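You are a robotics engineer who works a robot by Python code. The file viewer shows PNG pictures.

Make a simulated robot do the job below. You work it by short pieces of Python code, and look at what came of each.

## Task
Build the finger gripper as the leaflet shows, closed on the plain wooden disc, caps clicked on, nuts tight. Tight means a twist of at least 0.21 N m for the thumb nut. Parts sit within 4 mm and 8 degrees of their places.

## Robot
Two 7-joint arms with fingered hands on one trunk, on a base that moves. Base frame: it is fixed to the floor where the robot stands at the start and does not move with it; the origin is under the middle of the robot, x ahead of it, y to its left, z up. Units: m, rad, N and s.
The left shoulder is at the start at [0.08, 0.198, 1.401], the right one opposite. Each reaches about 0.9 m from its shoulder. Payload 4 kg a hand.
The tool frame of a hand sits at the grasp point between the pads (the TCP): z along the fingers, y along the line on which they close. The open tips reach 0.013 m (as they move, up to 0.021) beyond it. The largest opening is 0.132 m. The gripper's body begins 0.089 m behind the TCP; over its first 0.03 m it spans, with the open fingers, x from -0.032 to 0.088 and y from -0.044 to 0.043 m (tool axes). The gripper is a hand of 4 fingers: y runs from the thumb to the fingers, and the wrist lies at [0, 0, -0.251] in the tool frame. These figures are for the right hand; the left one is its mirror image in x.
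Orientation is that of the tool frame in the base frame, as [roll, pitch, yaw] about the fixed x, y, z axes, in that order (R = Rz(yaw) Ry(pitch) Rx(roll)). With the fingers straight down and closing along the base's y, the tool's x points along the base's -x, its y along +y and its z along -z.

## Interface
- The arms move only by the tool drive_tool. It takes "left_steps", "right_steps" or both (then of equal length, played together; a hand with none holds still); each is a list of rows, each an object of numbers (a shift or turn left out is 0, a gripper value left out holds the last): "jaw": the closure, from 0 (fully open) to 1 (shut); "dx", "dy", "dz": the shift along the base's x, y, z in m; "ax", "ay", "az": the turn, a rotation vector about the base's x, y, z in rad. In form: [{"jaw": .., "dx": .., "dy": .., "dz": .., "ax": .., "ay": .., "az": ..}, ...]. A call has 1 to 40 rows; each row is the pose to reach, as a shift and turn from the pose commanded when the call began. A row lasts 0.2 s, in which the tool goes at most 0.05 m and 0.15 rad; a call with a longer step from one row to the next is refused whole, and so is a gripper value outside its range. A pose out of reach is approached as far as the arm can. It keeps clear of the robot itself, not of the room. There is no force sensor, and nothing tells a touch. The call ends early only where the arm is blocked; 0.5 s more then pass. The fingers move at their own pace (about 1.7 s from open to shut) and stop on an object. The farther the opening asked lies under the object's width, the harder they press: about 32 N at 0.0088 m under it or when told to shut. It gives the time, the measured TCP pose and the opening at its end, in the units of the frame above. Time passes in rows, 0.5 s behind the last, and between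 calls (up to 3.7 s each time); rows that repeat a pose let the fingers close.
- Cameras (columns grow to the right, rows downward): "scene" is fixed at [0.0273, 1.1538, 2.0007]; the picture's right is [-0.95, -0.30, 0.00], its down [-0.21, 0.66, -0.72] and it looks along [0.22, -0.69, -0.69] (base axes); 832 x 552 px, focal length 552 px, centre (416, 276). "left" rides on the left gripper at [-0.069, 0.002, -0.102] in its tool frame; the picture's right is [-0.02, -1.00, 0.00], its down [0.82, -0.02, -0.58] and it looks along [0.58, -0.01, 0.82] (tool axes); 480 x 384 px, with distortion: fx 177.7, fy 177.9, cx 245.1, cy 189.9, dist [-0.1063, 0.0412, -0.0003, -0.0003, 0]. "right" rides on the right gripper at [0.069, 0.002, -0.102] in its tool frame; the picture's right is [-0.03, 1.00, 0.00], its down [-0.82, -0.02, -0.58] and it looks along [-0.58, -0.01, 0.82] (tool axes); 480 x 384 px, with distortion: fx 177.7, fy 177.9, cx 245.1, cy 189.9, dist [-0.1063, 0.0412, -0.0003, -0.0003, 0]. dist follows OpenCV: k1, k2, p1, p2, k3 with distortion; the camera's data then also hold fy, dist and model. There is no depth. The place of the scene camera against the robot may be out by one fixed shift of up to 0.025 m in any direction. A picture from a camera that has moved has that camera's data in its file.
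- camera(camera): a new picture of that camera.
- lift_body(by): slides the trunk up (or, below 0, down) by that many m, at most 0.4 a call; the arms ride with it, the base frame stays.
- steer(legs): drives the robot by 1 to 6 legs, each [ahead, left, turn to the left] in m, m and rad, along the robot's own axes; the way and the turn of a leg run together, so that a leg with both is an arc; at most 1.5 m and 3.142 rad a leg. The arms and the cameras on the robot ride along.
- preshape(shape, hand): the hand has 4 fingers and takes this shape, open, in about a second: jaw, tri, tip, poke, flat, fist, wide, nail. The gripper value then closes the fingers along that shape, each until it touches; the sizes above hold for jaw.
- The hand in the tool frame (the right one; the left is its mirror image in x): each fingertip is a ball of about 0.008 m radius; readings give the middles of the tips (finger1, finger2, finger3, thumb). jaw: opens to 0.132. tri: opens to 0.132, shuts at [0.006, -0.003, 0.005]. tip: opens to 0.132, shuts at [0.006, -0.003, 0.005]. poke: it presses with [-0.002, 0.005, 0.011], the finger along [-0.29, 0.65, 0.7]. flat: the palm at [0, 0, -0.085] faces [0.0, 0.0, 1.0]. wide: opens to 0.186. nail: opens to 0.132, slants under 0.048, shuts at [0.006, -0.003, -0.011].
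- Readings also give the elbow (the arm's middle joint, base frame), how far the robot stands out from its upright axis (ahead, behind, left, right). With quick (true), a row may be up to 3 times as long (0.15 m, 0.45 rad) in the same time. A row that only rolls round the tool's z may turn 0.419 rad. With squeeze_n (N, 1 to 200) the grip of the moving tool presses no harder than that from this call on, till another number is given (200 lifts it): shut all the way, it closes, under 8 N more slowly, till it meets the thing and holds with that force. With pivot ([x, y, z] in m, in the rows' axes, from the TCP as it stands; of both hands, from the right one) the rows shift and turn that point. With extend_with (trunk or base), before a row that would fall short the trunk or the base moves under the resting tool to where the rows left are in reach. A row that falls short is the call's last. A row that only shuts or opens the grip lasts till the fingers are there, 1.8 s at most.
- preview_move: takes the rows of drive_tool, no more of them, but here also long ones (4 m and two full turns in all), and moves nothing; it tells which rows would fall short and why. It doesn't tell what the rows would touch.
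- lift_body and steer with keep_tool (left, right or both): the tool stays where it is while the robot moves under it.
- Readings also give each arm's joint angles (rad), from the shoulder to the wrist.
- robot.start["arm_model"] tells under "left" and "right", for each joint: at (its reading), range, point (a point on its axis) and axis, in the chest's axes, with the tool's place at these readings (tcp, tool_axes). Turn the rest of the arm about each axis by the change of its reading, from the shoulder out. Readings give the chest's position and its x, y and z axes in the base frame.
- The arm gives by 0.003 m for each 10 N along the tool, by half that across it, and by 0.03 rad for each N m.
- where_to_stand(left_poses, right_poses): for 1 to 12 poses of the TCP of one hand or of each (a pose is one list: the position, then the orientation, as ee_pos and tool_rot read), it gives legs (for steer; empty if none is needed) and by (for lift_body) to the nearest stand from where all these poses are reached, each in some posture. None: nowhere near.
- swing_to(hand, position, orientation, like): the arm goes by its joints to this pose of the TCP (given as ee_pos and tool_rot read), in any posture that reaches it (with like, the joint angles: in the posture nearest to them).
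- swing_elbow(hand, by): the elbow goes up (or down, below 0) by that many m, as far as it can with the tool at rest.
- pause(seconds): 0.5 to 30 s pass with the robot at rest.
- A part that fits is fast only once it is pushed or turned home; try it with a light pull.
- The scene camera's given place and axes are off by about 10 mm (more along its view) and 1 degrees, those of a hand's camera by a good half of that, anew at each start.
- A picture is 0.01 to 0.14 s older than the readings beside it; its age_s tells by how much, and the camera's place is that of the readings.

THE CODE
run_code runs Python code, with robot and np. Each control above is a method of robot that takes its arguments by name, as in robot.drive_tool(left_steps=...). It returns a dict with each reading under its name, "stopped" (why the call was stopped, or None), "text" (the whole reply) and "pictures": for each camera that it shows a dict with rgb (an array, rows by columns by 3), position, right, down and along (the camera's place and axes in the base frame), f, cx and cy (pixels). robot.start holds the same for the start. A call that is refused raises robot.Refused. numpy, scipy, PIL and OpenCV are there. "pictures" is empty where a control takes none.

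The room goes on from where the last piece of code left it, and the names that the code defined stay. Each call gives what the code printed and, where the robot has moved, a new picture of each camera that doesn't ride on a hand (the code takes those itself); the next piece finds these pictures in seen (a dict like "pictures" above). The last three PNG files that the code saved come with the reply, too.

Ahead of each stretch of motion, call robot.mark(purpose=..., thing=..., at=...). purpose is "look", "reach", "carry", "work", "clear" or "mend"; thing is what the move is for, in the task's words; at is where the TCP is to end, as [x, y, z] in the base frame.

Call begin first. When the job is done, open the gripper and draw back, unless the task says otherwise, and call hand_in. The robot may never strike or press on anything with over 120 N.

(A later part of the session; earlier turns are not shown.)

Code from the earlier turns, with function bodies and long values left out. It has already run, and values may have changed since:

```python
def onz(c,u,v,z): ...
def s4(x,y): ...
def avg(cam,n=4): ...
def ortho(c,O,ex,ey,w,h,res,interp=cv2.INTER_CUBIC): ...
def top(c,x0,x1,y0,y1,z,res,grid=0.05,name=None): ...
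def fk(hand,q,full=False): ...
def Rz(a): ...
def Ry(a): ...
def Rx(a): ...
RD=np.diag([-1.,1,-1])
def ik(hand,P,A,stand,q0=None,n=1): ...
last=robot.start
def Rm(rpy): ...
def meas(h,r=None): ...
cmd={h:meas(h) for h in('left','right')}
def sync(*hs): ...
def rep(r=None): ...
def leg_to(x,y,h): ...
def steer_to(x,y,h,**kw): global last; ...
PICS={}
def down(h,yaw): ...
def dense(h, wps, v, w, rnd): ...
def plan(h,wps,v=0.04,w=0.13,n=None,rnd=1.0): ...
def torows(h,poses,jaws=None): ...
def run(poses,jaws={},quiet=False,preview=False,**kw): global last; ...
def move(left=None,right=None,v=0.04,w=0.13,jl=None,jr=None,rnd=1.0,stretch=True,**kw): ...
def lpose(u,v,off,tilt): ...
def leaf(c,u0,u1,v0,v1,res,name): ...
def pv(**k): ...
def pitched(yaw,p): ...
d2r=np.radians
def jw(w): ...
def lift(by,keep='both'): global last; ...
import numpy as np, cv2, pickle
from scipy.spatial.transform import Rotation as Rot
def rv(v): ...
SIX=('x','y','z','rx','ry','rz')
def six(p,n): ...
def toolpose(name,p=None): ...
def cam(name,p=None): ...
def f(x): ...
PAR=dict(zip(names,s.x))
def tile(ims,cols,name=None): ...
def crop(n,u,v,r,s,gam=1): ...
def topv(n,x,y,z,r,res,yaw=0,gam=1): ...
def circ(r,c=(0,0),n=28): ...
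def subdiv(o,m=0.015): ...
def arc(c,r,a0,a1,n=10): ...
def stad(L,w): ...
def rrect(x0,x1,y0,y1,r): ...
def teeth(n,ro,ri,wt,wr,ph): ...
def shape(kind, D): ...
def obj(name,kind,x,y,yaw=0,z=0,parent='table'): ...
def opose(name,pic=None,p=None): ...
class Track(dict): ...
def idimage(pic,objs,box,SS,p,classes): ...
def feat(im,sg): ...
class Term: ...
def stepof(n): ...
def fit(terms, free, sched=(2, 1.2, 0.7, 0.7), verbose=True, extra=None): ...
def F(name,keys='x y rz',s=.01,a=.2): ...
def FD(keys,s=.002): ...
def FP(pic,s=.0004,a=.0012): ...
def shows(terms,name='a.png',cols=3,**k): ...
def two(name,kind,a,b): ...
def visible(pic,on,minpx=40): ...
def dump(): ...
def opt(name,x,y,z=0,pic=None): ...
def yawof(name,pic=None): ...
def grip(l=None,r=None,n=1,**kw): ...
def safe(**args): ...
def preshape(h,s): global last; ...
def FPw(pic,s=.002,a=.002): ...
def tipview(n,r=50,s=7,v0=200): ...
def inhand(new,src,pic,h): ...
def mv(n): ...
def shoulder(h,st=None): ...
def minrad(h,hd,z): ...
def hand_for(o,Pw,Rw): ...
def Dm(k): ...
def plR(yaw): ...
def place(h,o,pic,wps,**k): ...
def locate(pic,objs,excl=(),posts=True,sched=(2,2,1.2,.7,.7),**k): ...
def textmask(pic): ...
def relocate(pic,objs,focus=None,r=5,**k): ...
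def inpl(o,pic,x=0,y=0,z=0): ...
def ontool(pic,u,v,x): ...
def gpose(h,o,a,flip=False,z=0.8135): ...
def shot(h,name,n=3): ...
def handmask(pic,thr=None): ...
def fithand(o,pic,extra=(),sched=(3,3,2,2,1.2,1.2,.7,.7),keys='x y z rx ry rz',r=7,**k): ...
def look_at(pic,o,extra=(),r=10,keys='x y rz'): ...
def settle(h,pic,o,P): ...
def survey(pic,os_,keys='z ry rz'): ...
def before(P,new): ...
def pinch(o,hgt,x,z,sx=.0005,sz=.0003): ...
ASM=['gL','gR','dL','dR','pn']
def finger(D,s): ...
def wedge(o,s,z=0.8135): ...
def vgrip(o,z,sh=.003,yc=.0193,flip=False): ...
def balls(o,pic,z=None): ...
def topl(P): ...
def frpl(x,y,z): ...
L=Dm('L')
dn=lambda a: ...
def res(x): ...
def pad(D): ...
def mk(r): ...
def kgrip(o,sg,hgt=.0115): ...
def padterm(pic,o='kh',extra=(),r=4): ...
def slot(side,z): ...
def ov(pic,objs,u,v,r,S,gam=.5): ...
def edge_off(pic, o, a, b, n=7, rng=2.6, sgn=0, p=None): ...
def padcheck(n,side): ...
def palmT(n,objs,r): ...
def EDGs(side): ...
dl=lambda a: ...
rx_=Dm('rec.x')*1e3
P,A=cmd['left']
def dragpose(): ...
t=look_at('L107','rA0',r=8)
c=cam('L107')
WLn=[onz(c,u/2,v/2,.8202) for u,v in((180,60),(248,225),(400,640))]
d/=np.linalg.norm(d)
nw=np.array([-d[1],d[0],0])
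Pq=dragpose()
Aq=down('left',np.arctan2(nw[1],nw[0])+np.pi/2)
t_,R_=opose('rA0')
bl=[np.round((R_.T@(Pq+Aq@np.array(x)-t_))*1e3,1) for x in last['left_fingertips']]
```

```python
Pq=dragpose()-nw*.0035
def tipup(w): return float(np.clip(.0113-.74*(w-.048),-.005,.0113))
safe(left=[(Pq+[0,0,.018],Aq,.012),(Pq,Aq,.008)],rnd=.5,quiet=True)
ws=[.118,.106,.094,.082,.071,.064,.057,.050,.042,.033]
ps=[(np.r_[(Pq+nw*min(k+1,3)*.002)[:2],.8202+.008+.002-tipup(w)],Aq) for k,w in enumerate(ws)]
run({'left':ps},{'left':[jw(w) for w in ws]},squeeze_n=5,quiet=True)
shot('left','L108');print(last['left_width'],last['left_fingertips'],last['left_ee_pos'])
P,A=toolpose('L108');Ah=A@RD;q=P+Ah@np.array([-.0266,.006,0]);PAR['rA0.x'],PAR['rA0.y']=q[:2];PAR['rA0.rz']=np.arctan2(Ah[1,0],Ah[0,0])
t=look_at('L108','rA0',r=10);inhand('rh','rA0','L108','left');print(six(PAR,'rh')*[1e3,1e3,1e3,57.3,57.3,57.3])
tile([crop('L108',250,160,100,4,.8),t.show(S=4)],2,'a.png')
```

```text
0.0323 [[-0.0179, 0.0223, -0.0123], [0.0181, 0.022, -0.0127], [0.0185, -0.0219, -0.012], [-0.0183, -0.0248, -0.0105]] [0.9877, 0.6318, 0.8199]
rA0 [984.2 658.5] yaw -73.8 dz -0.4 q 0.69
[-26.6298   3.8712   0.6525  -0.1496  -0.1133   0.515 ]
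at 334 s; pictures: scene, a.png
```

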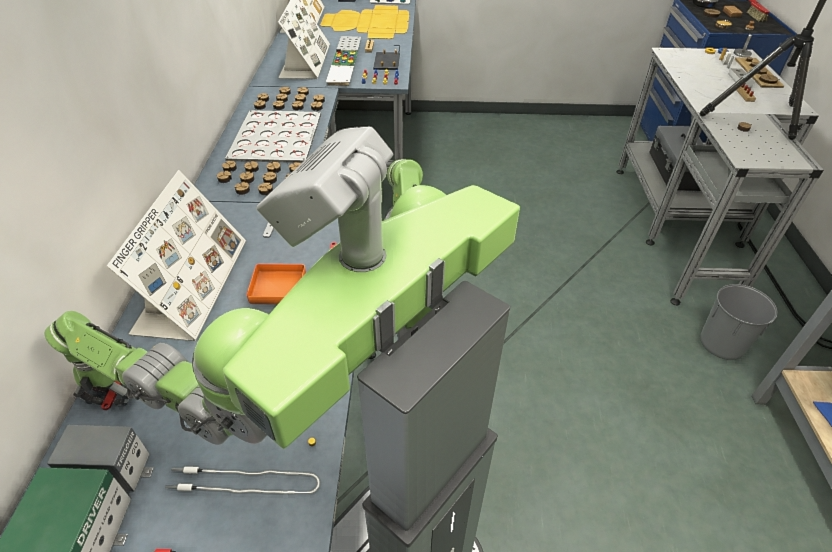

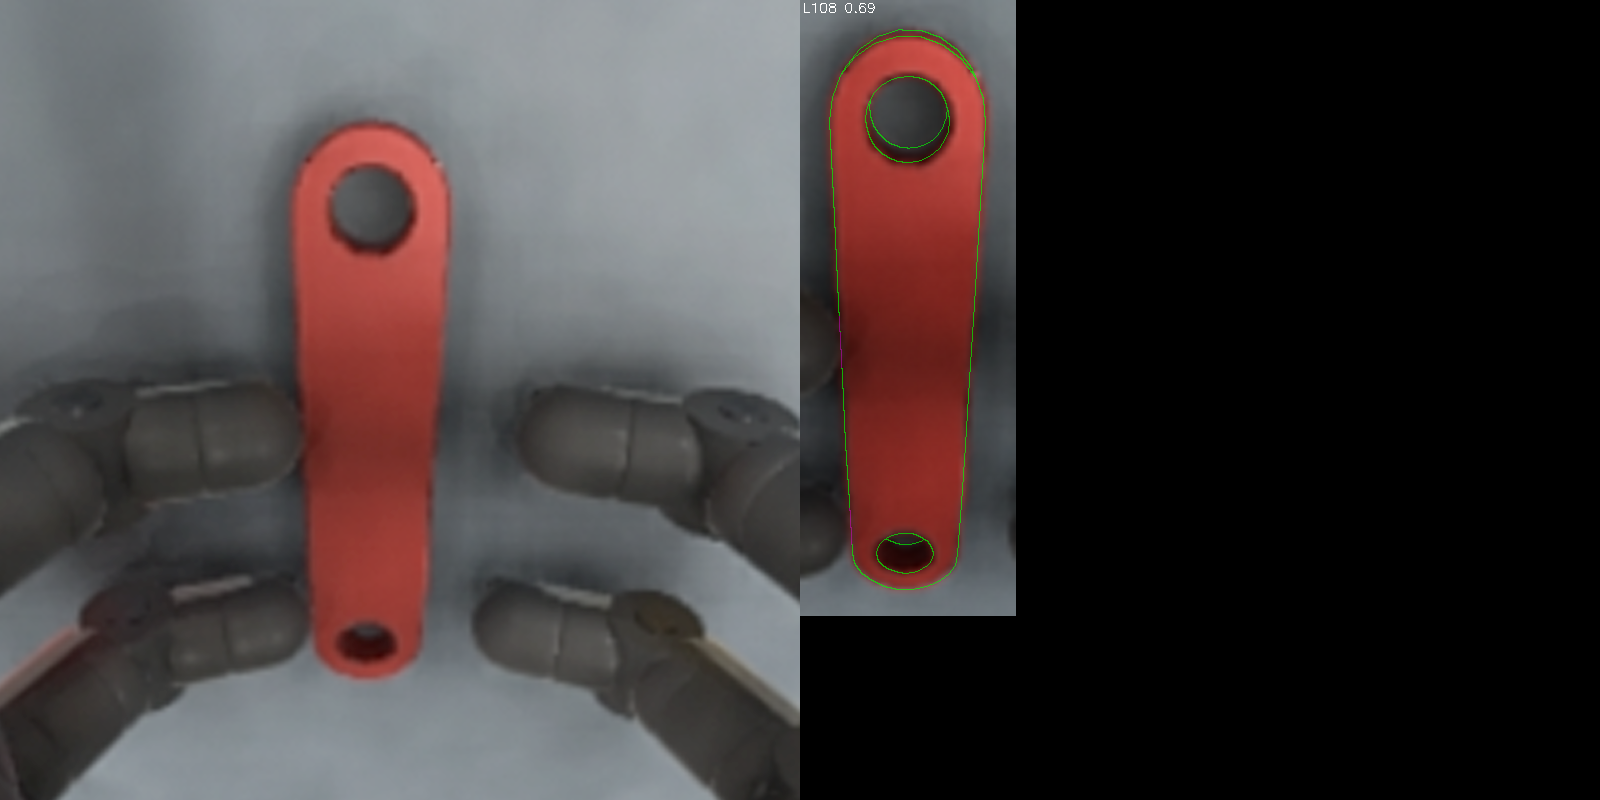

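```python
def nailgrip(h,P0,A,zc=.8145,side=(0,0,0)):
    P0=np.r_[P0[:2],0]
    run({h:[(P0+[0,0,zc+.001],A)]},quiet=True)
    run({h:[(P0+[0,0,zc],A)]*4},{h:[1.]*4},squeeze_n=5,quiet=True)
    print('closed',last[h+'_width'],last[h+'_fingertips'],last[h+'_ee_pos'])
    run({h:[(P0+[0,0,z],A) for z in(.816,.8175,.8195,.823,.829)]},quiet=True)
    print('lifted',last[h+'_width'],last[h+'_fingertips'],last[h+'_ee_pos'])
nailgrip('left',cmd['left'][0]-nw*.003,Aq)
shot('left','L109');PAR['rh.y']=0;PAR['rh.z']=.002;t=fithand('rh','L109')
tile([crop('L109',250,160,100,4,.8),t.show(S=4)],2,'a.png')
```

```text
closed 0.0185 [[-0.0172, 0.0153, -0.0119], [0.018, 0.0161, -0.0117], [0.0181, -0.0158, -0.0116], [-0.0192, -0.0169, -0.0122]] [0.9902, 0.6318, 0.8165]
lifted 0.0177 [[-0.0174, 0.0155, -0.011], [0.018, 0.0161, -0.0117], [0.0176, -0.0156, -0.0118], [-0.0191, -0.0179, -0.0107]] [0.9902, 0.6328, 0.8279]
rh L109 [-26.56   0.78   4.9 ] [ 8.94 -1.82 -1.49] q 0.58
at 337 s; pictures: scene, a.png
```

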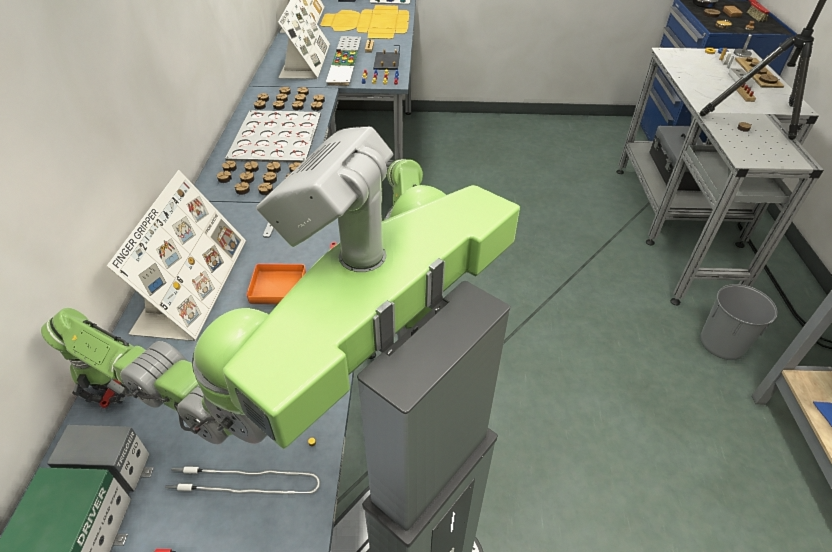

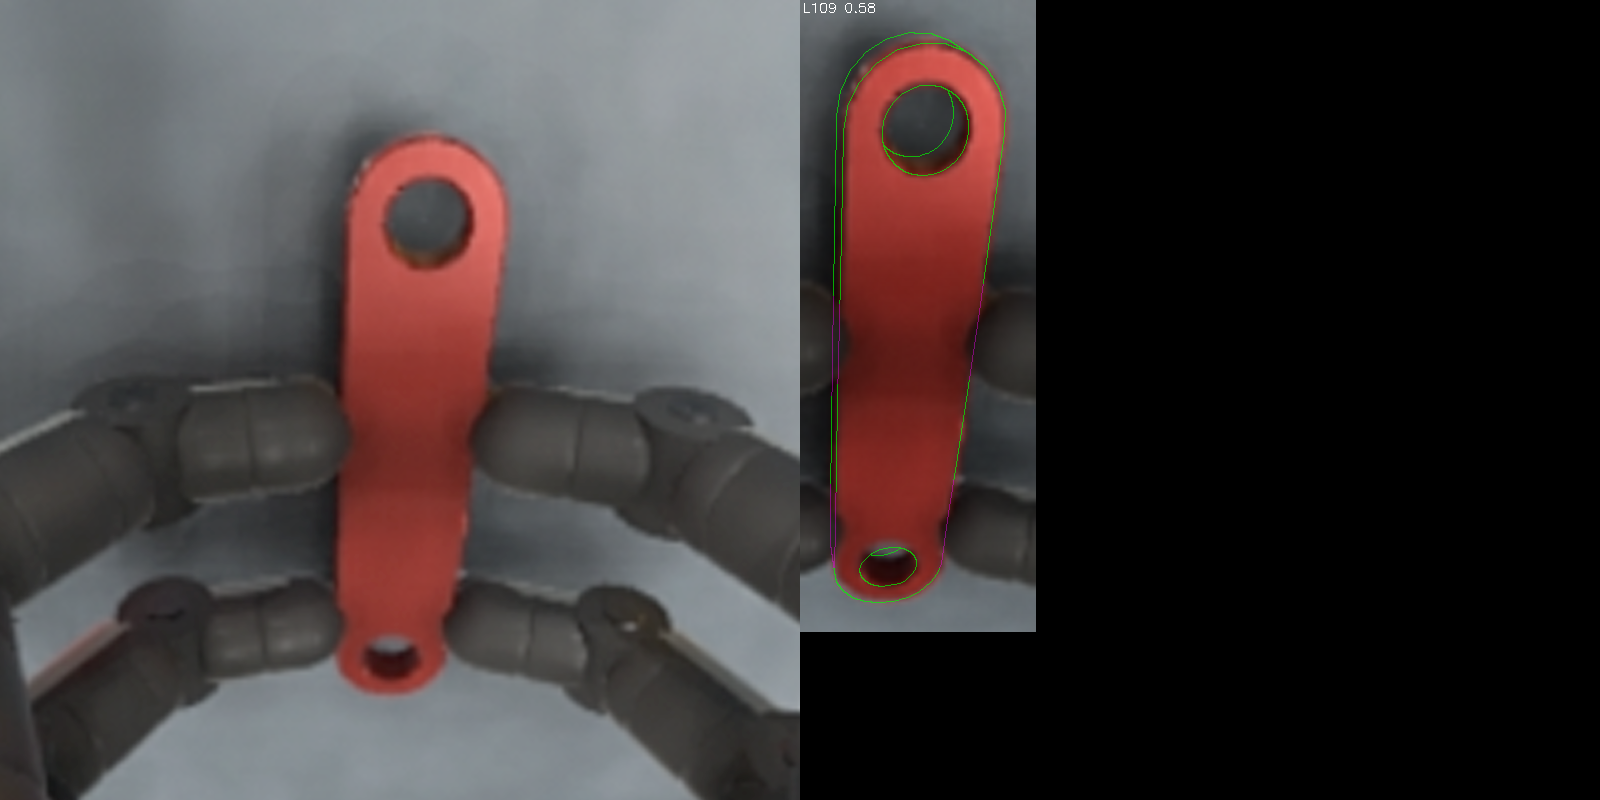

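```python
def fitlink(o,pic,extra=()):
    fr={**F(o,'x y z ry rz'),o+'.rx':(0,.015)}
    for r,sch in((7,(3,2,2)),(4,(1.2,1.2,.7,.7))):
        t=Term(pic,[o]+list(extra),focus=o,r=r,dil=3);fit([t],fr,sched=sch,verbose=0)
    e=six(PAR,o);print(o,pic,np.round(e[:3]*1e3,2),np.round(np.degrees(e[3:]),2),'q %.2f'%t.q);return t
PAR['rh.rx']=0;t=fitlink('rh','L109')
def linkends(o): return topl(opt(o,0,0))[:2],topl(opt(o,L,0))[:2]
def linkpose(o,z,rev=False,ry=0):
    a,b=linkends(o)
    if rev:a,b=b,a
    return frpl(a[0],a[1],z),plR(np.arctan2(*(b-a)[::-1]))@Ry(d2r(ry))
Pw,Rw=linkpose('dR',44);Ph,Ah=hand_for('rh',Pw,Rw);print(Ph,Rot.from_matrix(Ah@RD).as_euler('xyz',degrees=True))
robot.mark(purpose='carry',thing='red link',at=[float(x) for x in Ph-[0,0,.026]])
P,A=cmd['left']
safe(left=[(P+[-.01,-.003,.022],A,.015),([.90,.58,.875],dl(-88),.035),([.79,.48,.888],dl(-115)),(Ph+[.035,.06,.02],Rz(d2r(12))@Ah),(Ph+[0,0,.01],Ah,.025),(Ph,Ah,.012)],v=.04,w=.14,rnd=1.5)
shot('left','L110');T=locate('L110',ASM+['rh']);t=fitlink('rh','L110',['pl']+ASM)
print(inpl('rh','L110'),inpl('rh','L110',L),linkends('dR'))
tile([crop('L110',250,170,130,3,.8),t.show(S=4)],2,'a.png')
```

```text
rh L109 [-27.5   -0.27   3.9 ] [ 0.8  -0.15 -1.6 ] q 0.61
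[0.6672 0.303  0.8709] [  -0.7976    0.1718 -156.7168]
t 341.6 stopped None base [0.2668, 0.607, -0.382] chest z 1.2814
  left [0.6647 0.3038 0.8687] rot [-3.126, 0.001, 0.41] w 0.0179 err mm [-2.5  0.8 -2.2] deg [-0.    0.25  0.21] q [-0.679, 0.281, 0.958, 0.525, 0.789, -2.224, 0.698]
  right [ 0.4396 -0.0224  0.9294] rot [3.138, 0.003, 1.17] w 0.0213 err mm [0.  1.7 0.5] deg [-0.11  0.04  0.  ] q [0.784, -0.044, 1.185, 0.902, 1.93, 2.77, 1.161]
L110 corr [ 0.7 -0.5  0.6 -0.1  1.6  0.2] [0.71, 0.68]
rh L110 [-27.26   0.09   3.28] [ 0.29 -0.91 -2.1 ] q 0.59
(array([ -1.87, -64.23,  41.56]), array([  -0.63,   -1.08, -157.18])) (array([-71.21, -93.4 ,  42.98]), array([  -0.63,   -1.08, -157.18])) (array([  0.    , -64.1468]), array([-69.2153, -93.647 ]))
at 342 s; pictures: scene, a.png
```

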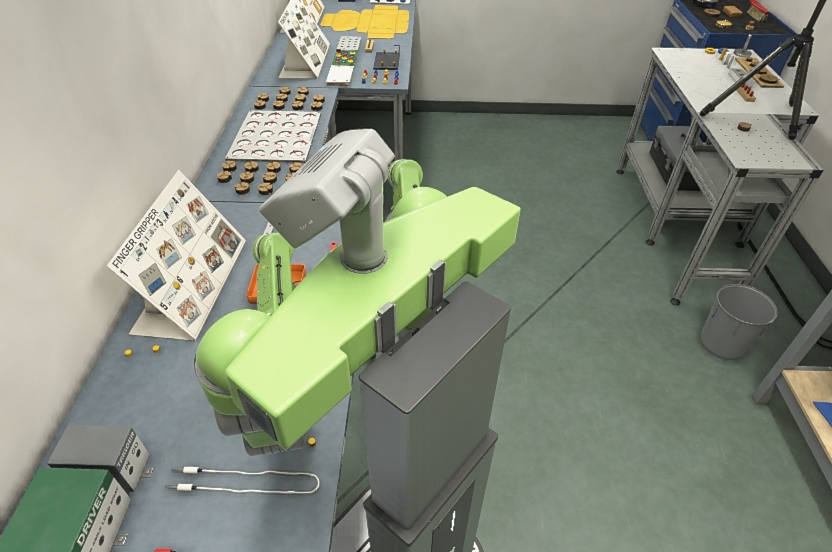

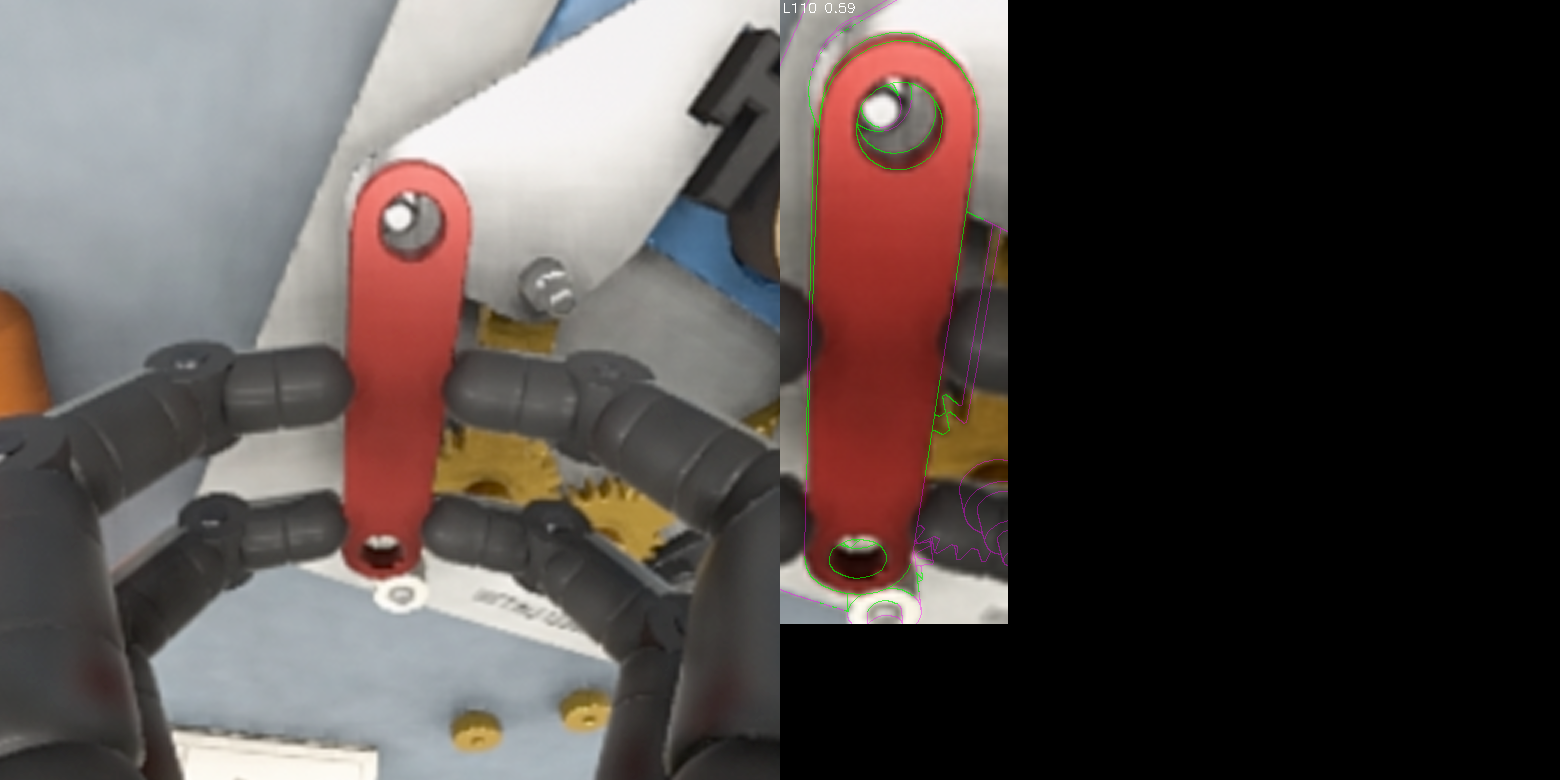

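```python
def linkcheck(h,n,o,rev=False):
    shot(h,n);locate(n,ASM+['rh']);t=fitlink('rh',n,['pl']+ASM)
    print(inpl('rh',n),inpl('rh',n,L)[0],np.round(linkends(o),1),last[h+'_width'],'err',np.round((toolpose(n)[0]-cmd[h][0])*1e3,1))
    tile([crop(n,250,160,90,4,.8),t.show(S=4)],2,'a.png')
place('left','rh','L110',[linkpose('dR',40.5)+(.003,),linkpose('dR',27)+(.005,)],quiet=True,rnd=.5)
linkcheck('left','L111','dR')
```

```text
L111 corr [ 0.2  0.8 -1.3  0.3  1.4 -1.1] [0.68, 0.67]
rh L111 [-27.4   -0.03   2.68] [ 0.24 -0.28 -1.98] q 0.45
(array([ -0.32, -62.26,  27.41]), array([  -0.27,    0.61, -157.03])) [-69.59 -91.62  26.61] [[  0.  -64.1]
 [-69.2 -93.6]] 0.0175 err [-0.4  1.8  1. ]
at 343 s; pictures: scene, a.png
```

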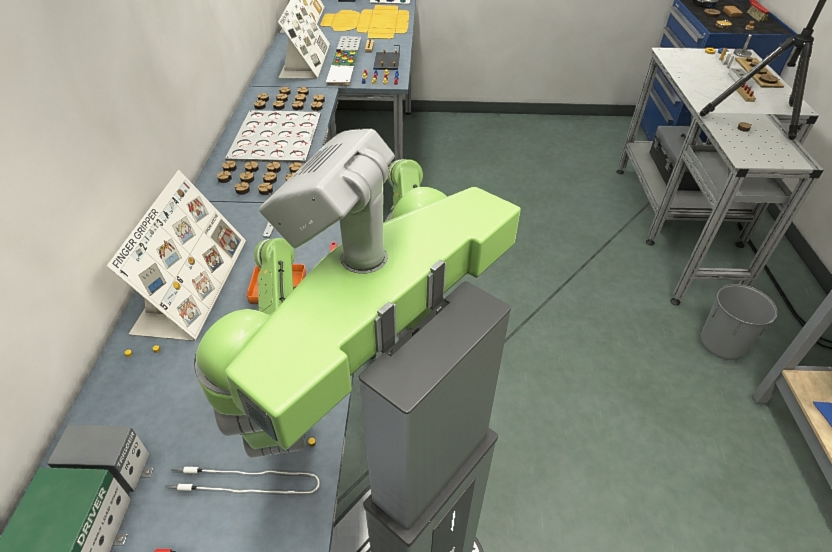

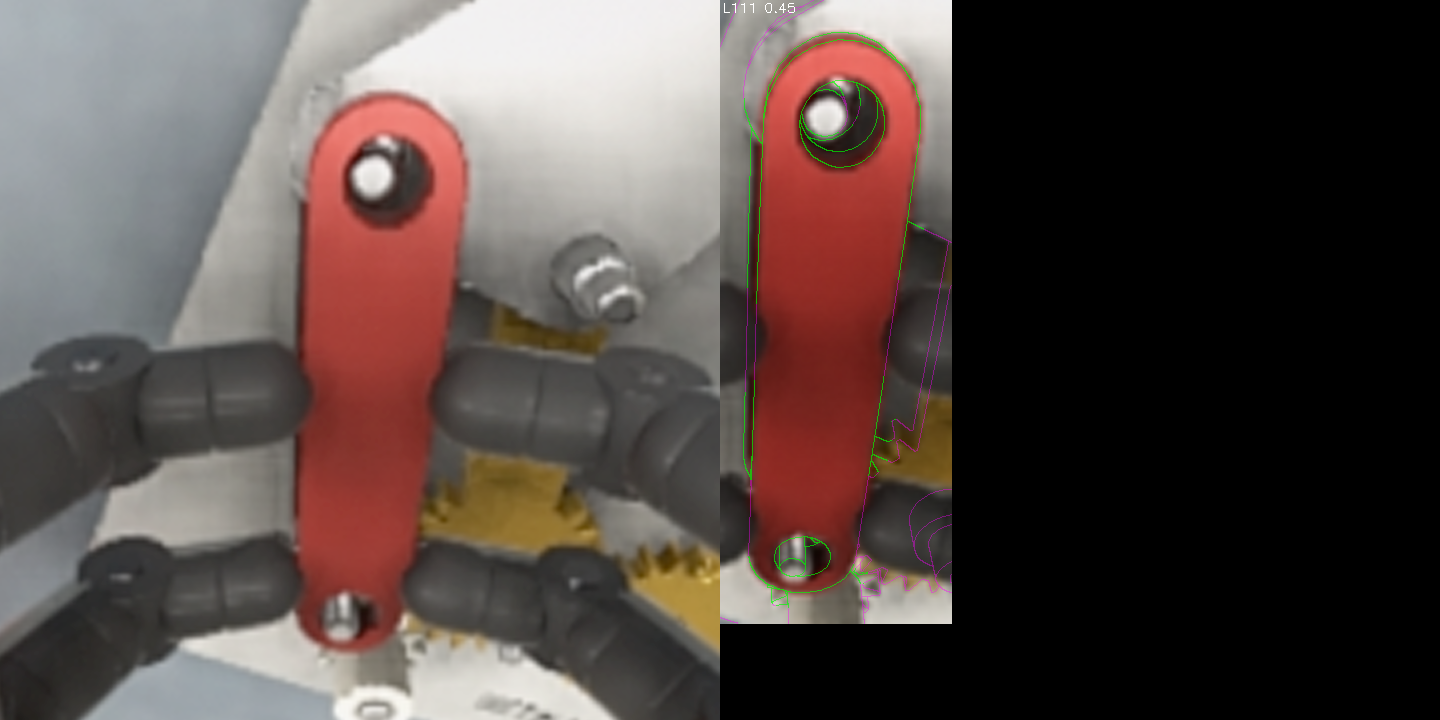

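```python
place('left','rh','L111',[linkpose('dR',26.5)+(.0015,),linkpose('dR',22)+(.002,),linkpose('dR',18.5)+(.003,)],quiet=True,rnd=.5)
linkcheck('left','L112','dR')
```

```text
L112 corr [-1.1 -0.4 -0.7  0.4  2.  -0. ] [0.71, 0.64]
rh L112 [-27.02  -0.19   3.  ] [ 0.52 -2.03 -1.6 ] q 0.52
(array([ -0.01, -64.61,  17.67]), array([   0.35,   -1.61, -156.53])) [-69.   -94.56  19.79] [[  0.  -64.1]
 [-69.2 -93.6]] 0.0174 err [ 0.4 -0.5 -1.2]
at 345 s; pictures: scene, a.png
```

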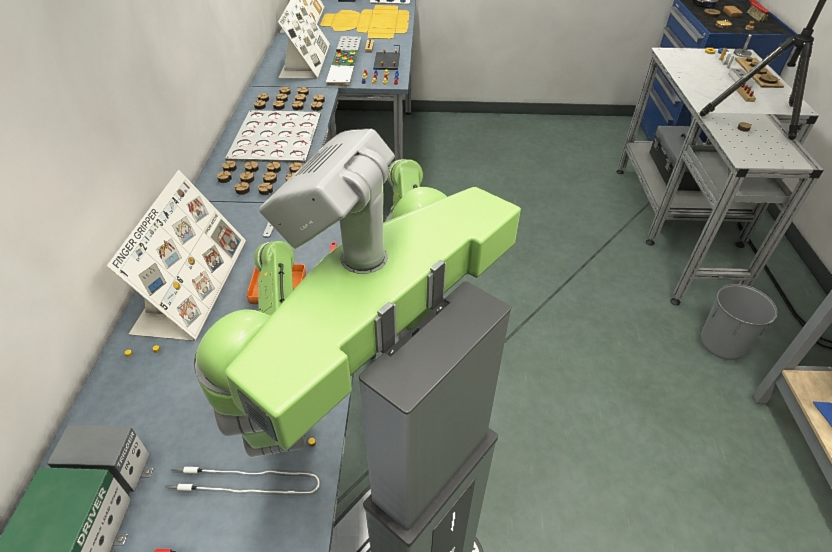

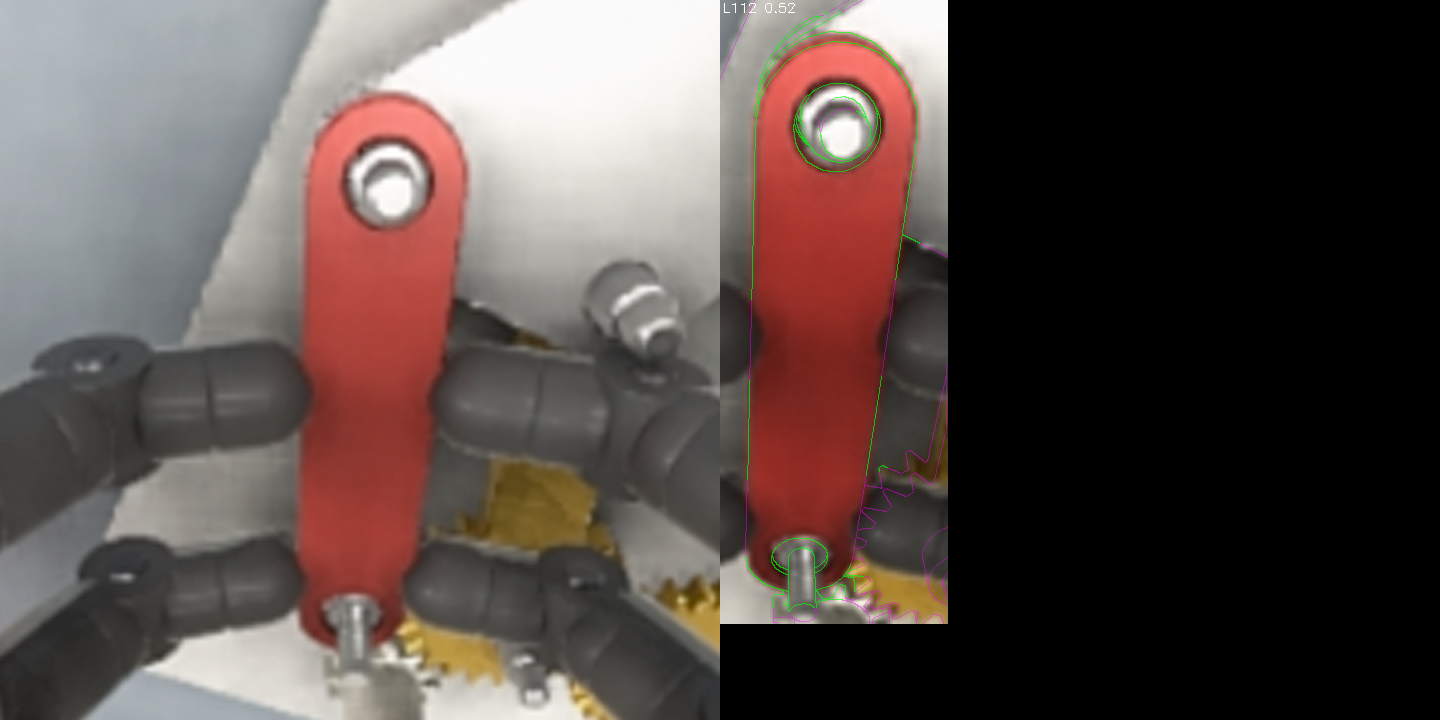

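```python
P,A=cmd['left']
safe(left=[(P+[0,0,-.001],A,.002)],quiet=True,rnd=.3)
robot.mark(purpose='clear',thing='red link',at=[float(x) for x in P+[0,0,.06]])
grip(l=jw(.031),n=2,quiet=True)
P,A=cmd['left'];safe(left=[(P+[0,0,.03],A,.02),(P+[-.02,0,.065],Rz(d2r(20))@A,.03)],quiet=True)
def addred(name,o,pic):
    a,b=linkends(o);obj(name,'red',a[0]*1e-3,a[1]*1e-3,np.arctan2(*(b-a)[::-1]),.0155,'pl');ASM.append(name);locate(pic,ASM)
    t=Term(pic,['pl']+ASM,focus=name,r=4,dil=3);sv=six(PAR,name);fit([t],{**F(name,'z ry rz'),**F(name,'x y',.0004)},sched=(1.5,1.2,.7,.7))
    for k,v in list(zip(SIX,sv))[:5]:PAR[name+'.'+k]=v
    return t
shot('left','L113');t=addred('rRo','dR','L113');dump()
tile([crop('L113',250,150,120,3,.8),t.show(S=5)],2,'a.png')
```

```text
L113 corr [-0.4 -0.2 -0.7  0.  -0.6  1.2] [0.76, 0.64]
rRo.z=16.21(0.14|-0.08) rRo.ry=-1.03(0.49|-0.23) rRo.rz=-156.23(0.20|-0.03) rRo.x=-0.11(0.15|-0.02) rRo.y=-63.96(0.22|-0.07)
q [('L113', 0.68)]
at 349 s; pictures: scene, a.png
```

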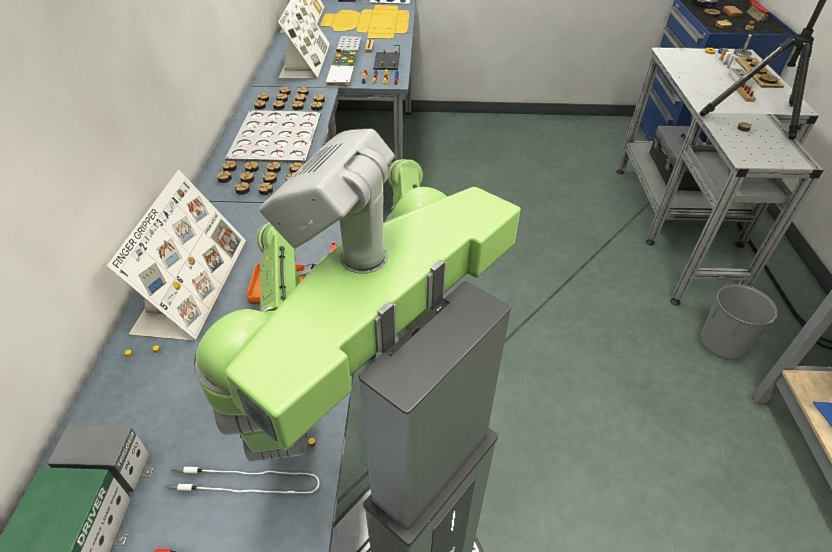

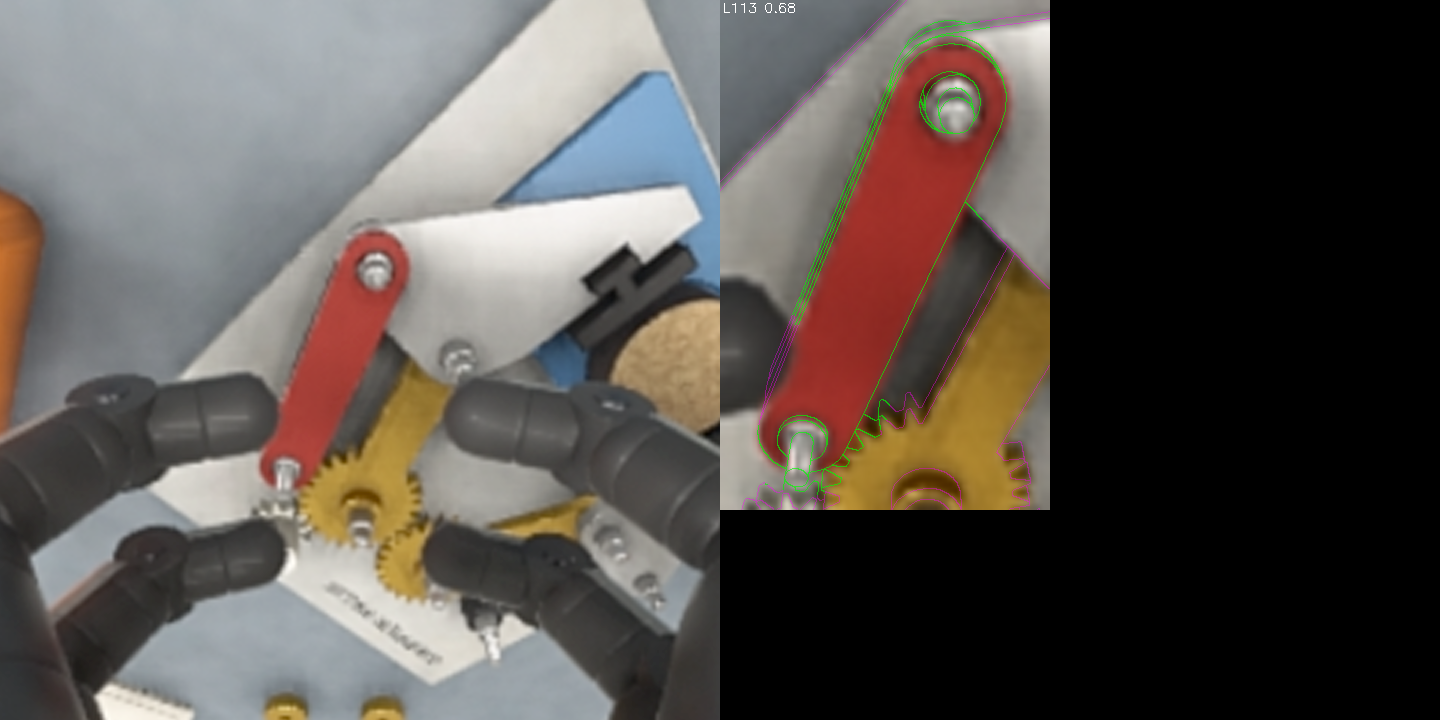

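```python
def rgrip(o,a=.0266,z=.8145):
    P=opt(o,a,0);P[2]=z;return P,down('left',yawof(o))
Pg,Ag=rgrip('rC0');print(Pg)
robot.mark(purpose='reach',thing='red link',at=[float(x) for x in Pg])
steer_to(.27,.009,.45)
P,A=cmd['left'];Pr,Ar=cmd['right'];SR=shoulder('right');Pr2=SR+Rz(d2r(-18))@(Pr-SR)
print(np.linalg.norm((Pg-shoulder('left'))[:2]),Pr2)
safe(left=[(Pg+[.03,-.005,.075],Rz(d2r(-15))@Ag),(Pg+[0,0,.04],Ag,.025)],right=[(Pr2,Rz(d2r(-18))@Ar)],v=.045,w=.145,rnd=1.2)
shot('left','L114');t=look_at('L114','rC0',r=10)
tile([cv2.resize(PICS['L114']['rgb'],None,fx=2,fy=2,interpolation=cv2.INTER_CUBIC),t.show(S=4)],2,'a.png')
```

```text
[0.6332 0.1014 0.8145]
t 352.9 stopped None base [0.2663, 0.0089, 0.456] chest z 1.2817
  left [0.7514 0.0945 0.9117] rot [3.14, -0.007, 1.609] w 0.029 err mm [0. 0. 0.] deg [0. 0. 0.] q [-0.712, 0.216, 1.175, 0.431, 0.831, -2.295, 1.131]
  right [ 0.8545 -0.2765  0.9296] rot [3.139, 0.005, 2.012] w 0.0213 err mm [0. 0. 0.] deg [0. 0. 0.] q [0.782, -0.045, 1.187, 0.902, 1.929, 2.772, 1.161]
0.4001093522092973 [ 0.7882 -0.4013  0.9296]
t 355.5 stopped None base [0.2663, 0.0089, 0.456] chest z 1.2821
  left [0.6341 0.1007 0.853 ] rot [3.138, -0.001, 2.494] w 0.029 err mm [ 0.9 -0.7 -1.5] deg [ 0.2  -0.08 -0.29] q [-0.763, -0.44, 1.478, 0.747, 0.794, -2.229, 2.028]
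  right [ 0.7877 -0.4044  0.9317] rot [3.137, 0.003, 1.697] w 0.0213 err mm [-0.5 -3.1  2.1] deg [ 0.13 -0.1  -0.05] q [1.098, -0.086, 1.311, 0.768, 2.051, 2.634, 1.281]
rC0 [610.7 114. ] yaw -34.9 dz 0.6 q 0.75
at 356 s; pictures: scene, a.png
```

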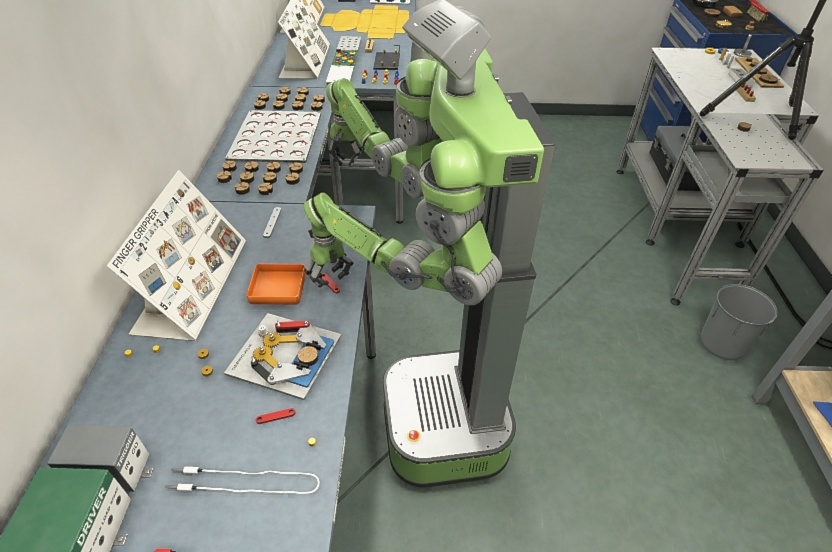

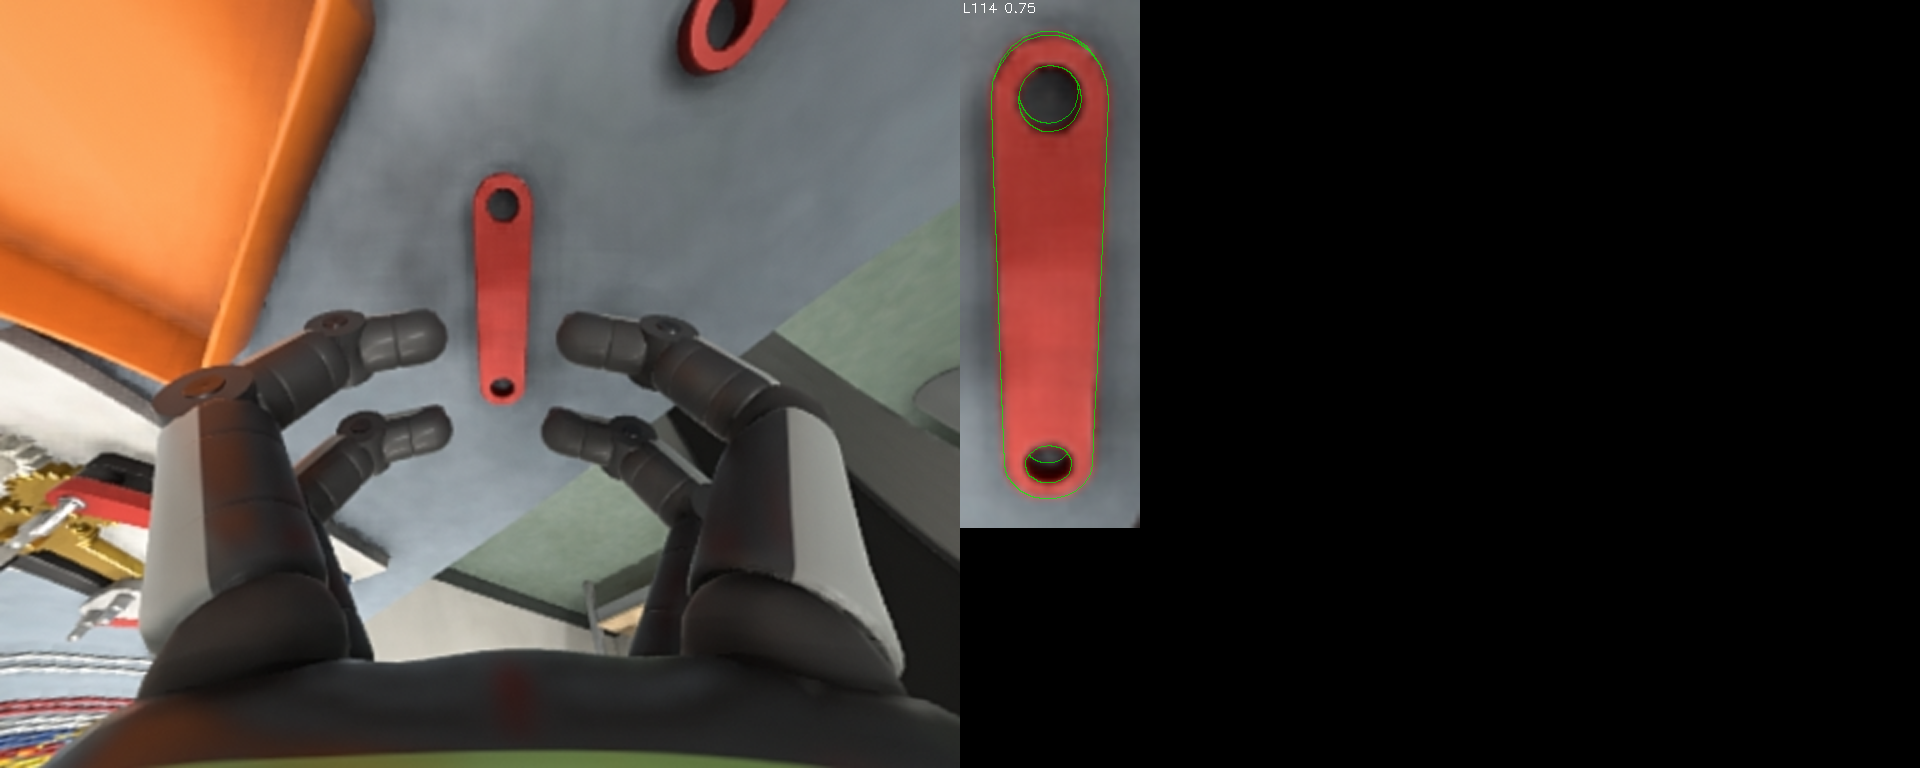

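```python
def pickred(o,n):
    Pg,Ag=rgrip(o)
    safe(left=[(Pg+[0,0,.02],Ag,.02),(Pg+[0,0,.005],Ag,.01)],rnd=.6,quiet=True,jl=jw(.030))
    nailgrip('left',Pg,Ag)
    shot('left',n);obj('rh','red',-.0266,0,0,.003,'left');t=fitlink('rh',n)
    tile([crop(n,250,160,100,4,.8),t.show(S=4)],2,'a.png');return t
t=pickred('rC0','L115')
```

```text
closed 0.018 [[-0.0179, 0.0163, -0.0117], [0.0175, 0.0157, -0.0104], [0.0176, -0.0164, -0.011], [-0.0193, -0.0172, -0.0124]] [0.632, 0.0973, 0.8168]
lifted 0.0178 [[-0.0183, 0.0147, -0.0124], [0.0172, 0.0167, -0.0121], [0.0176, -0.0164, -0.011], [-0.0193, -0.0172, -0.0124]] [0.6296, 0.0983, 0.8289]
rh L115 [-28.5   -0.38   3.86] [ 0.12  0.24 -1.26] q 0.66
at 360 s; pictures: scene, a.png
```

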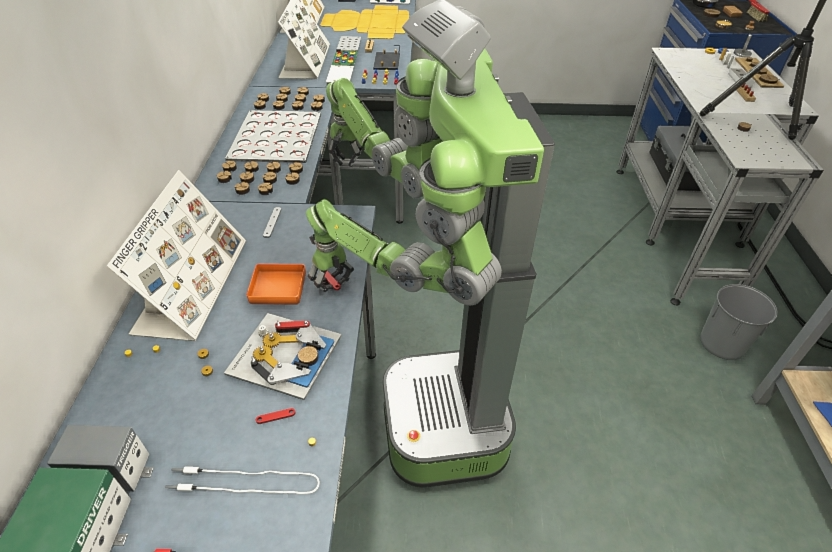

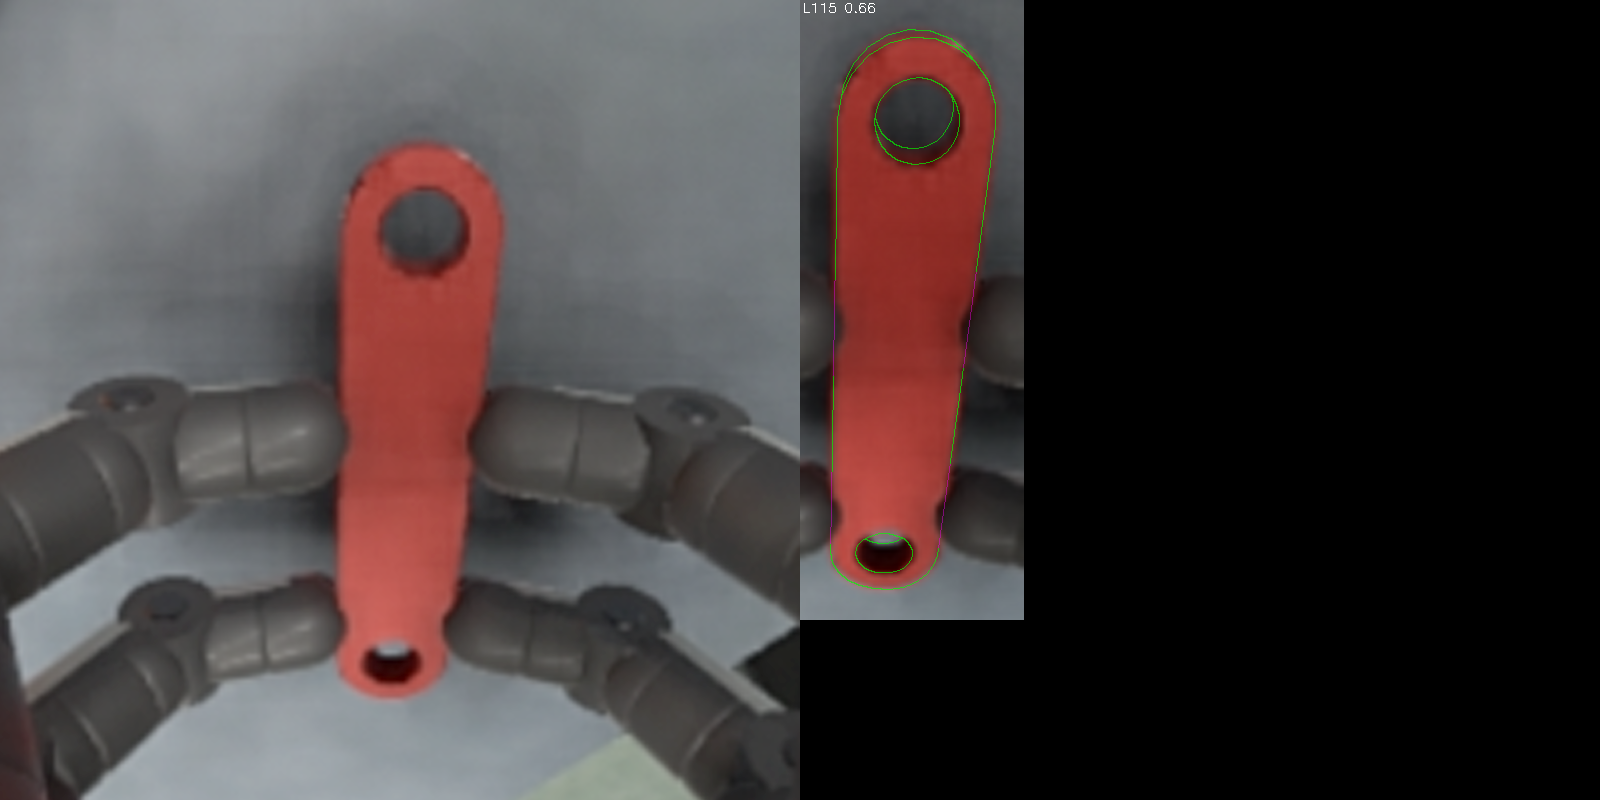

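```python
Pw,Rw=linkpose('gR',37,rev=True);Ph,Ah=hand_for('rh',Pw,Rw);print(Ph,Rot.from_matrix(Ah@RD).as_euler('xyz',degrees=True),np.linalg.norm((Ph-shoulder('left'))[:2]))
robot.mark(purpose='carry',thing='red link',at=[float(x) for x in Ph-[0,0,.016]])
P,A=cmd['left']
safe(left=[(P+[0,.003,.025],A,.015),([.645,.15,.885],dl(-24),.03),(Ph+[.005,-.05,.025],Rz(d2r(-8))@Ah),(Ph+[0,0,.018],Ah,.03),(Ph,Ah,.012)],v=.04,w=.14,rnd=1.3)
linkcheck('left','L116','gR')
```

```text
[0.6495 0.3374 0.8642] [-0.1285 -0.2374 22.9198] 0.41191884721708016
t 362.7 stopped None base [0.2663, 0.0089, 0.456] chest z 1.2776
  left [0.6483 0.3378 0.8664] rot [-3.136, 0.0, -2.734] w 0.0178 err mm [-1.2  0.4  2.2] deg [-0.27  0.14  0.43] q [-0.168, -0.365, 1.459, 0.733, 0.848, -2.302, 2.534]
  right [ 0.7888 -0.4027  0.932 ] rot [3.137, 0.003, 1.697] w 0.0213 err mm [ 0.6 -1.4  2.4] deg [ 0.13 -0.1  -0.05] q [1.098, -0.091, 1.342, 0.74, 2.053, 2.632, 1.281]
L116 corr [ 0.5  0.1 -1.2 -0.6 -1.9 -0.2] [0.58, 0.48]
rh L116 [-27.98  -0.43   4.05] [-0.27 -0.76 -1.29] q 0.53
(array([-69.36, -53.42,  38.34]), array([-0.67, -0.85, 23.46])) [ -0.34 -23.47  39.46] [[ -0.  -24.5]
 [-69.3 -54. ]] 0.0178 err [-0.7  0.6  1.1]
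at 363 s; pictures: scene, a.png
```

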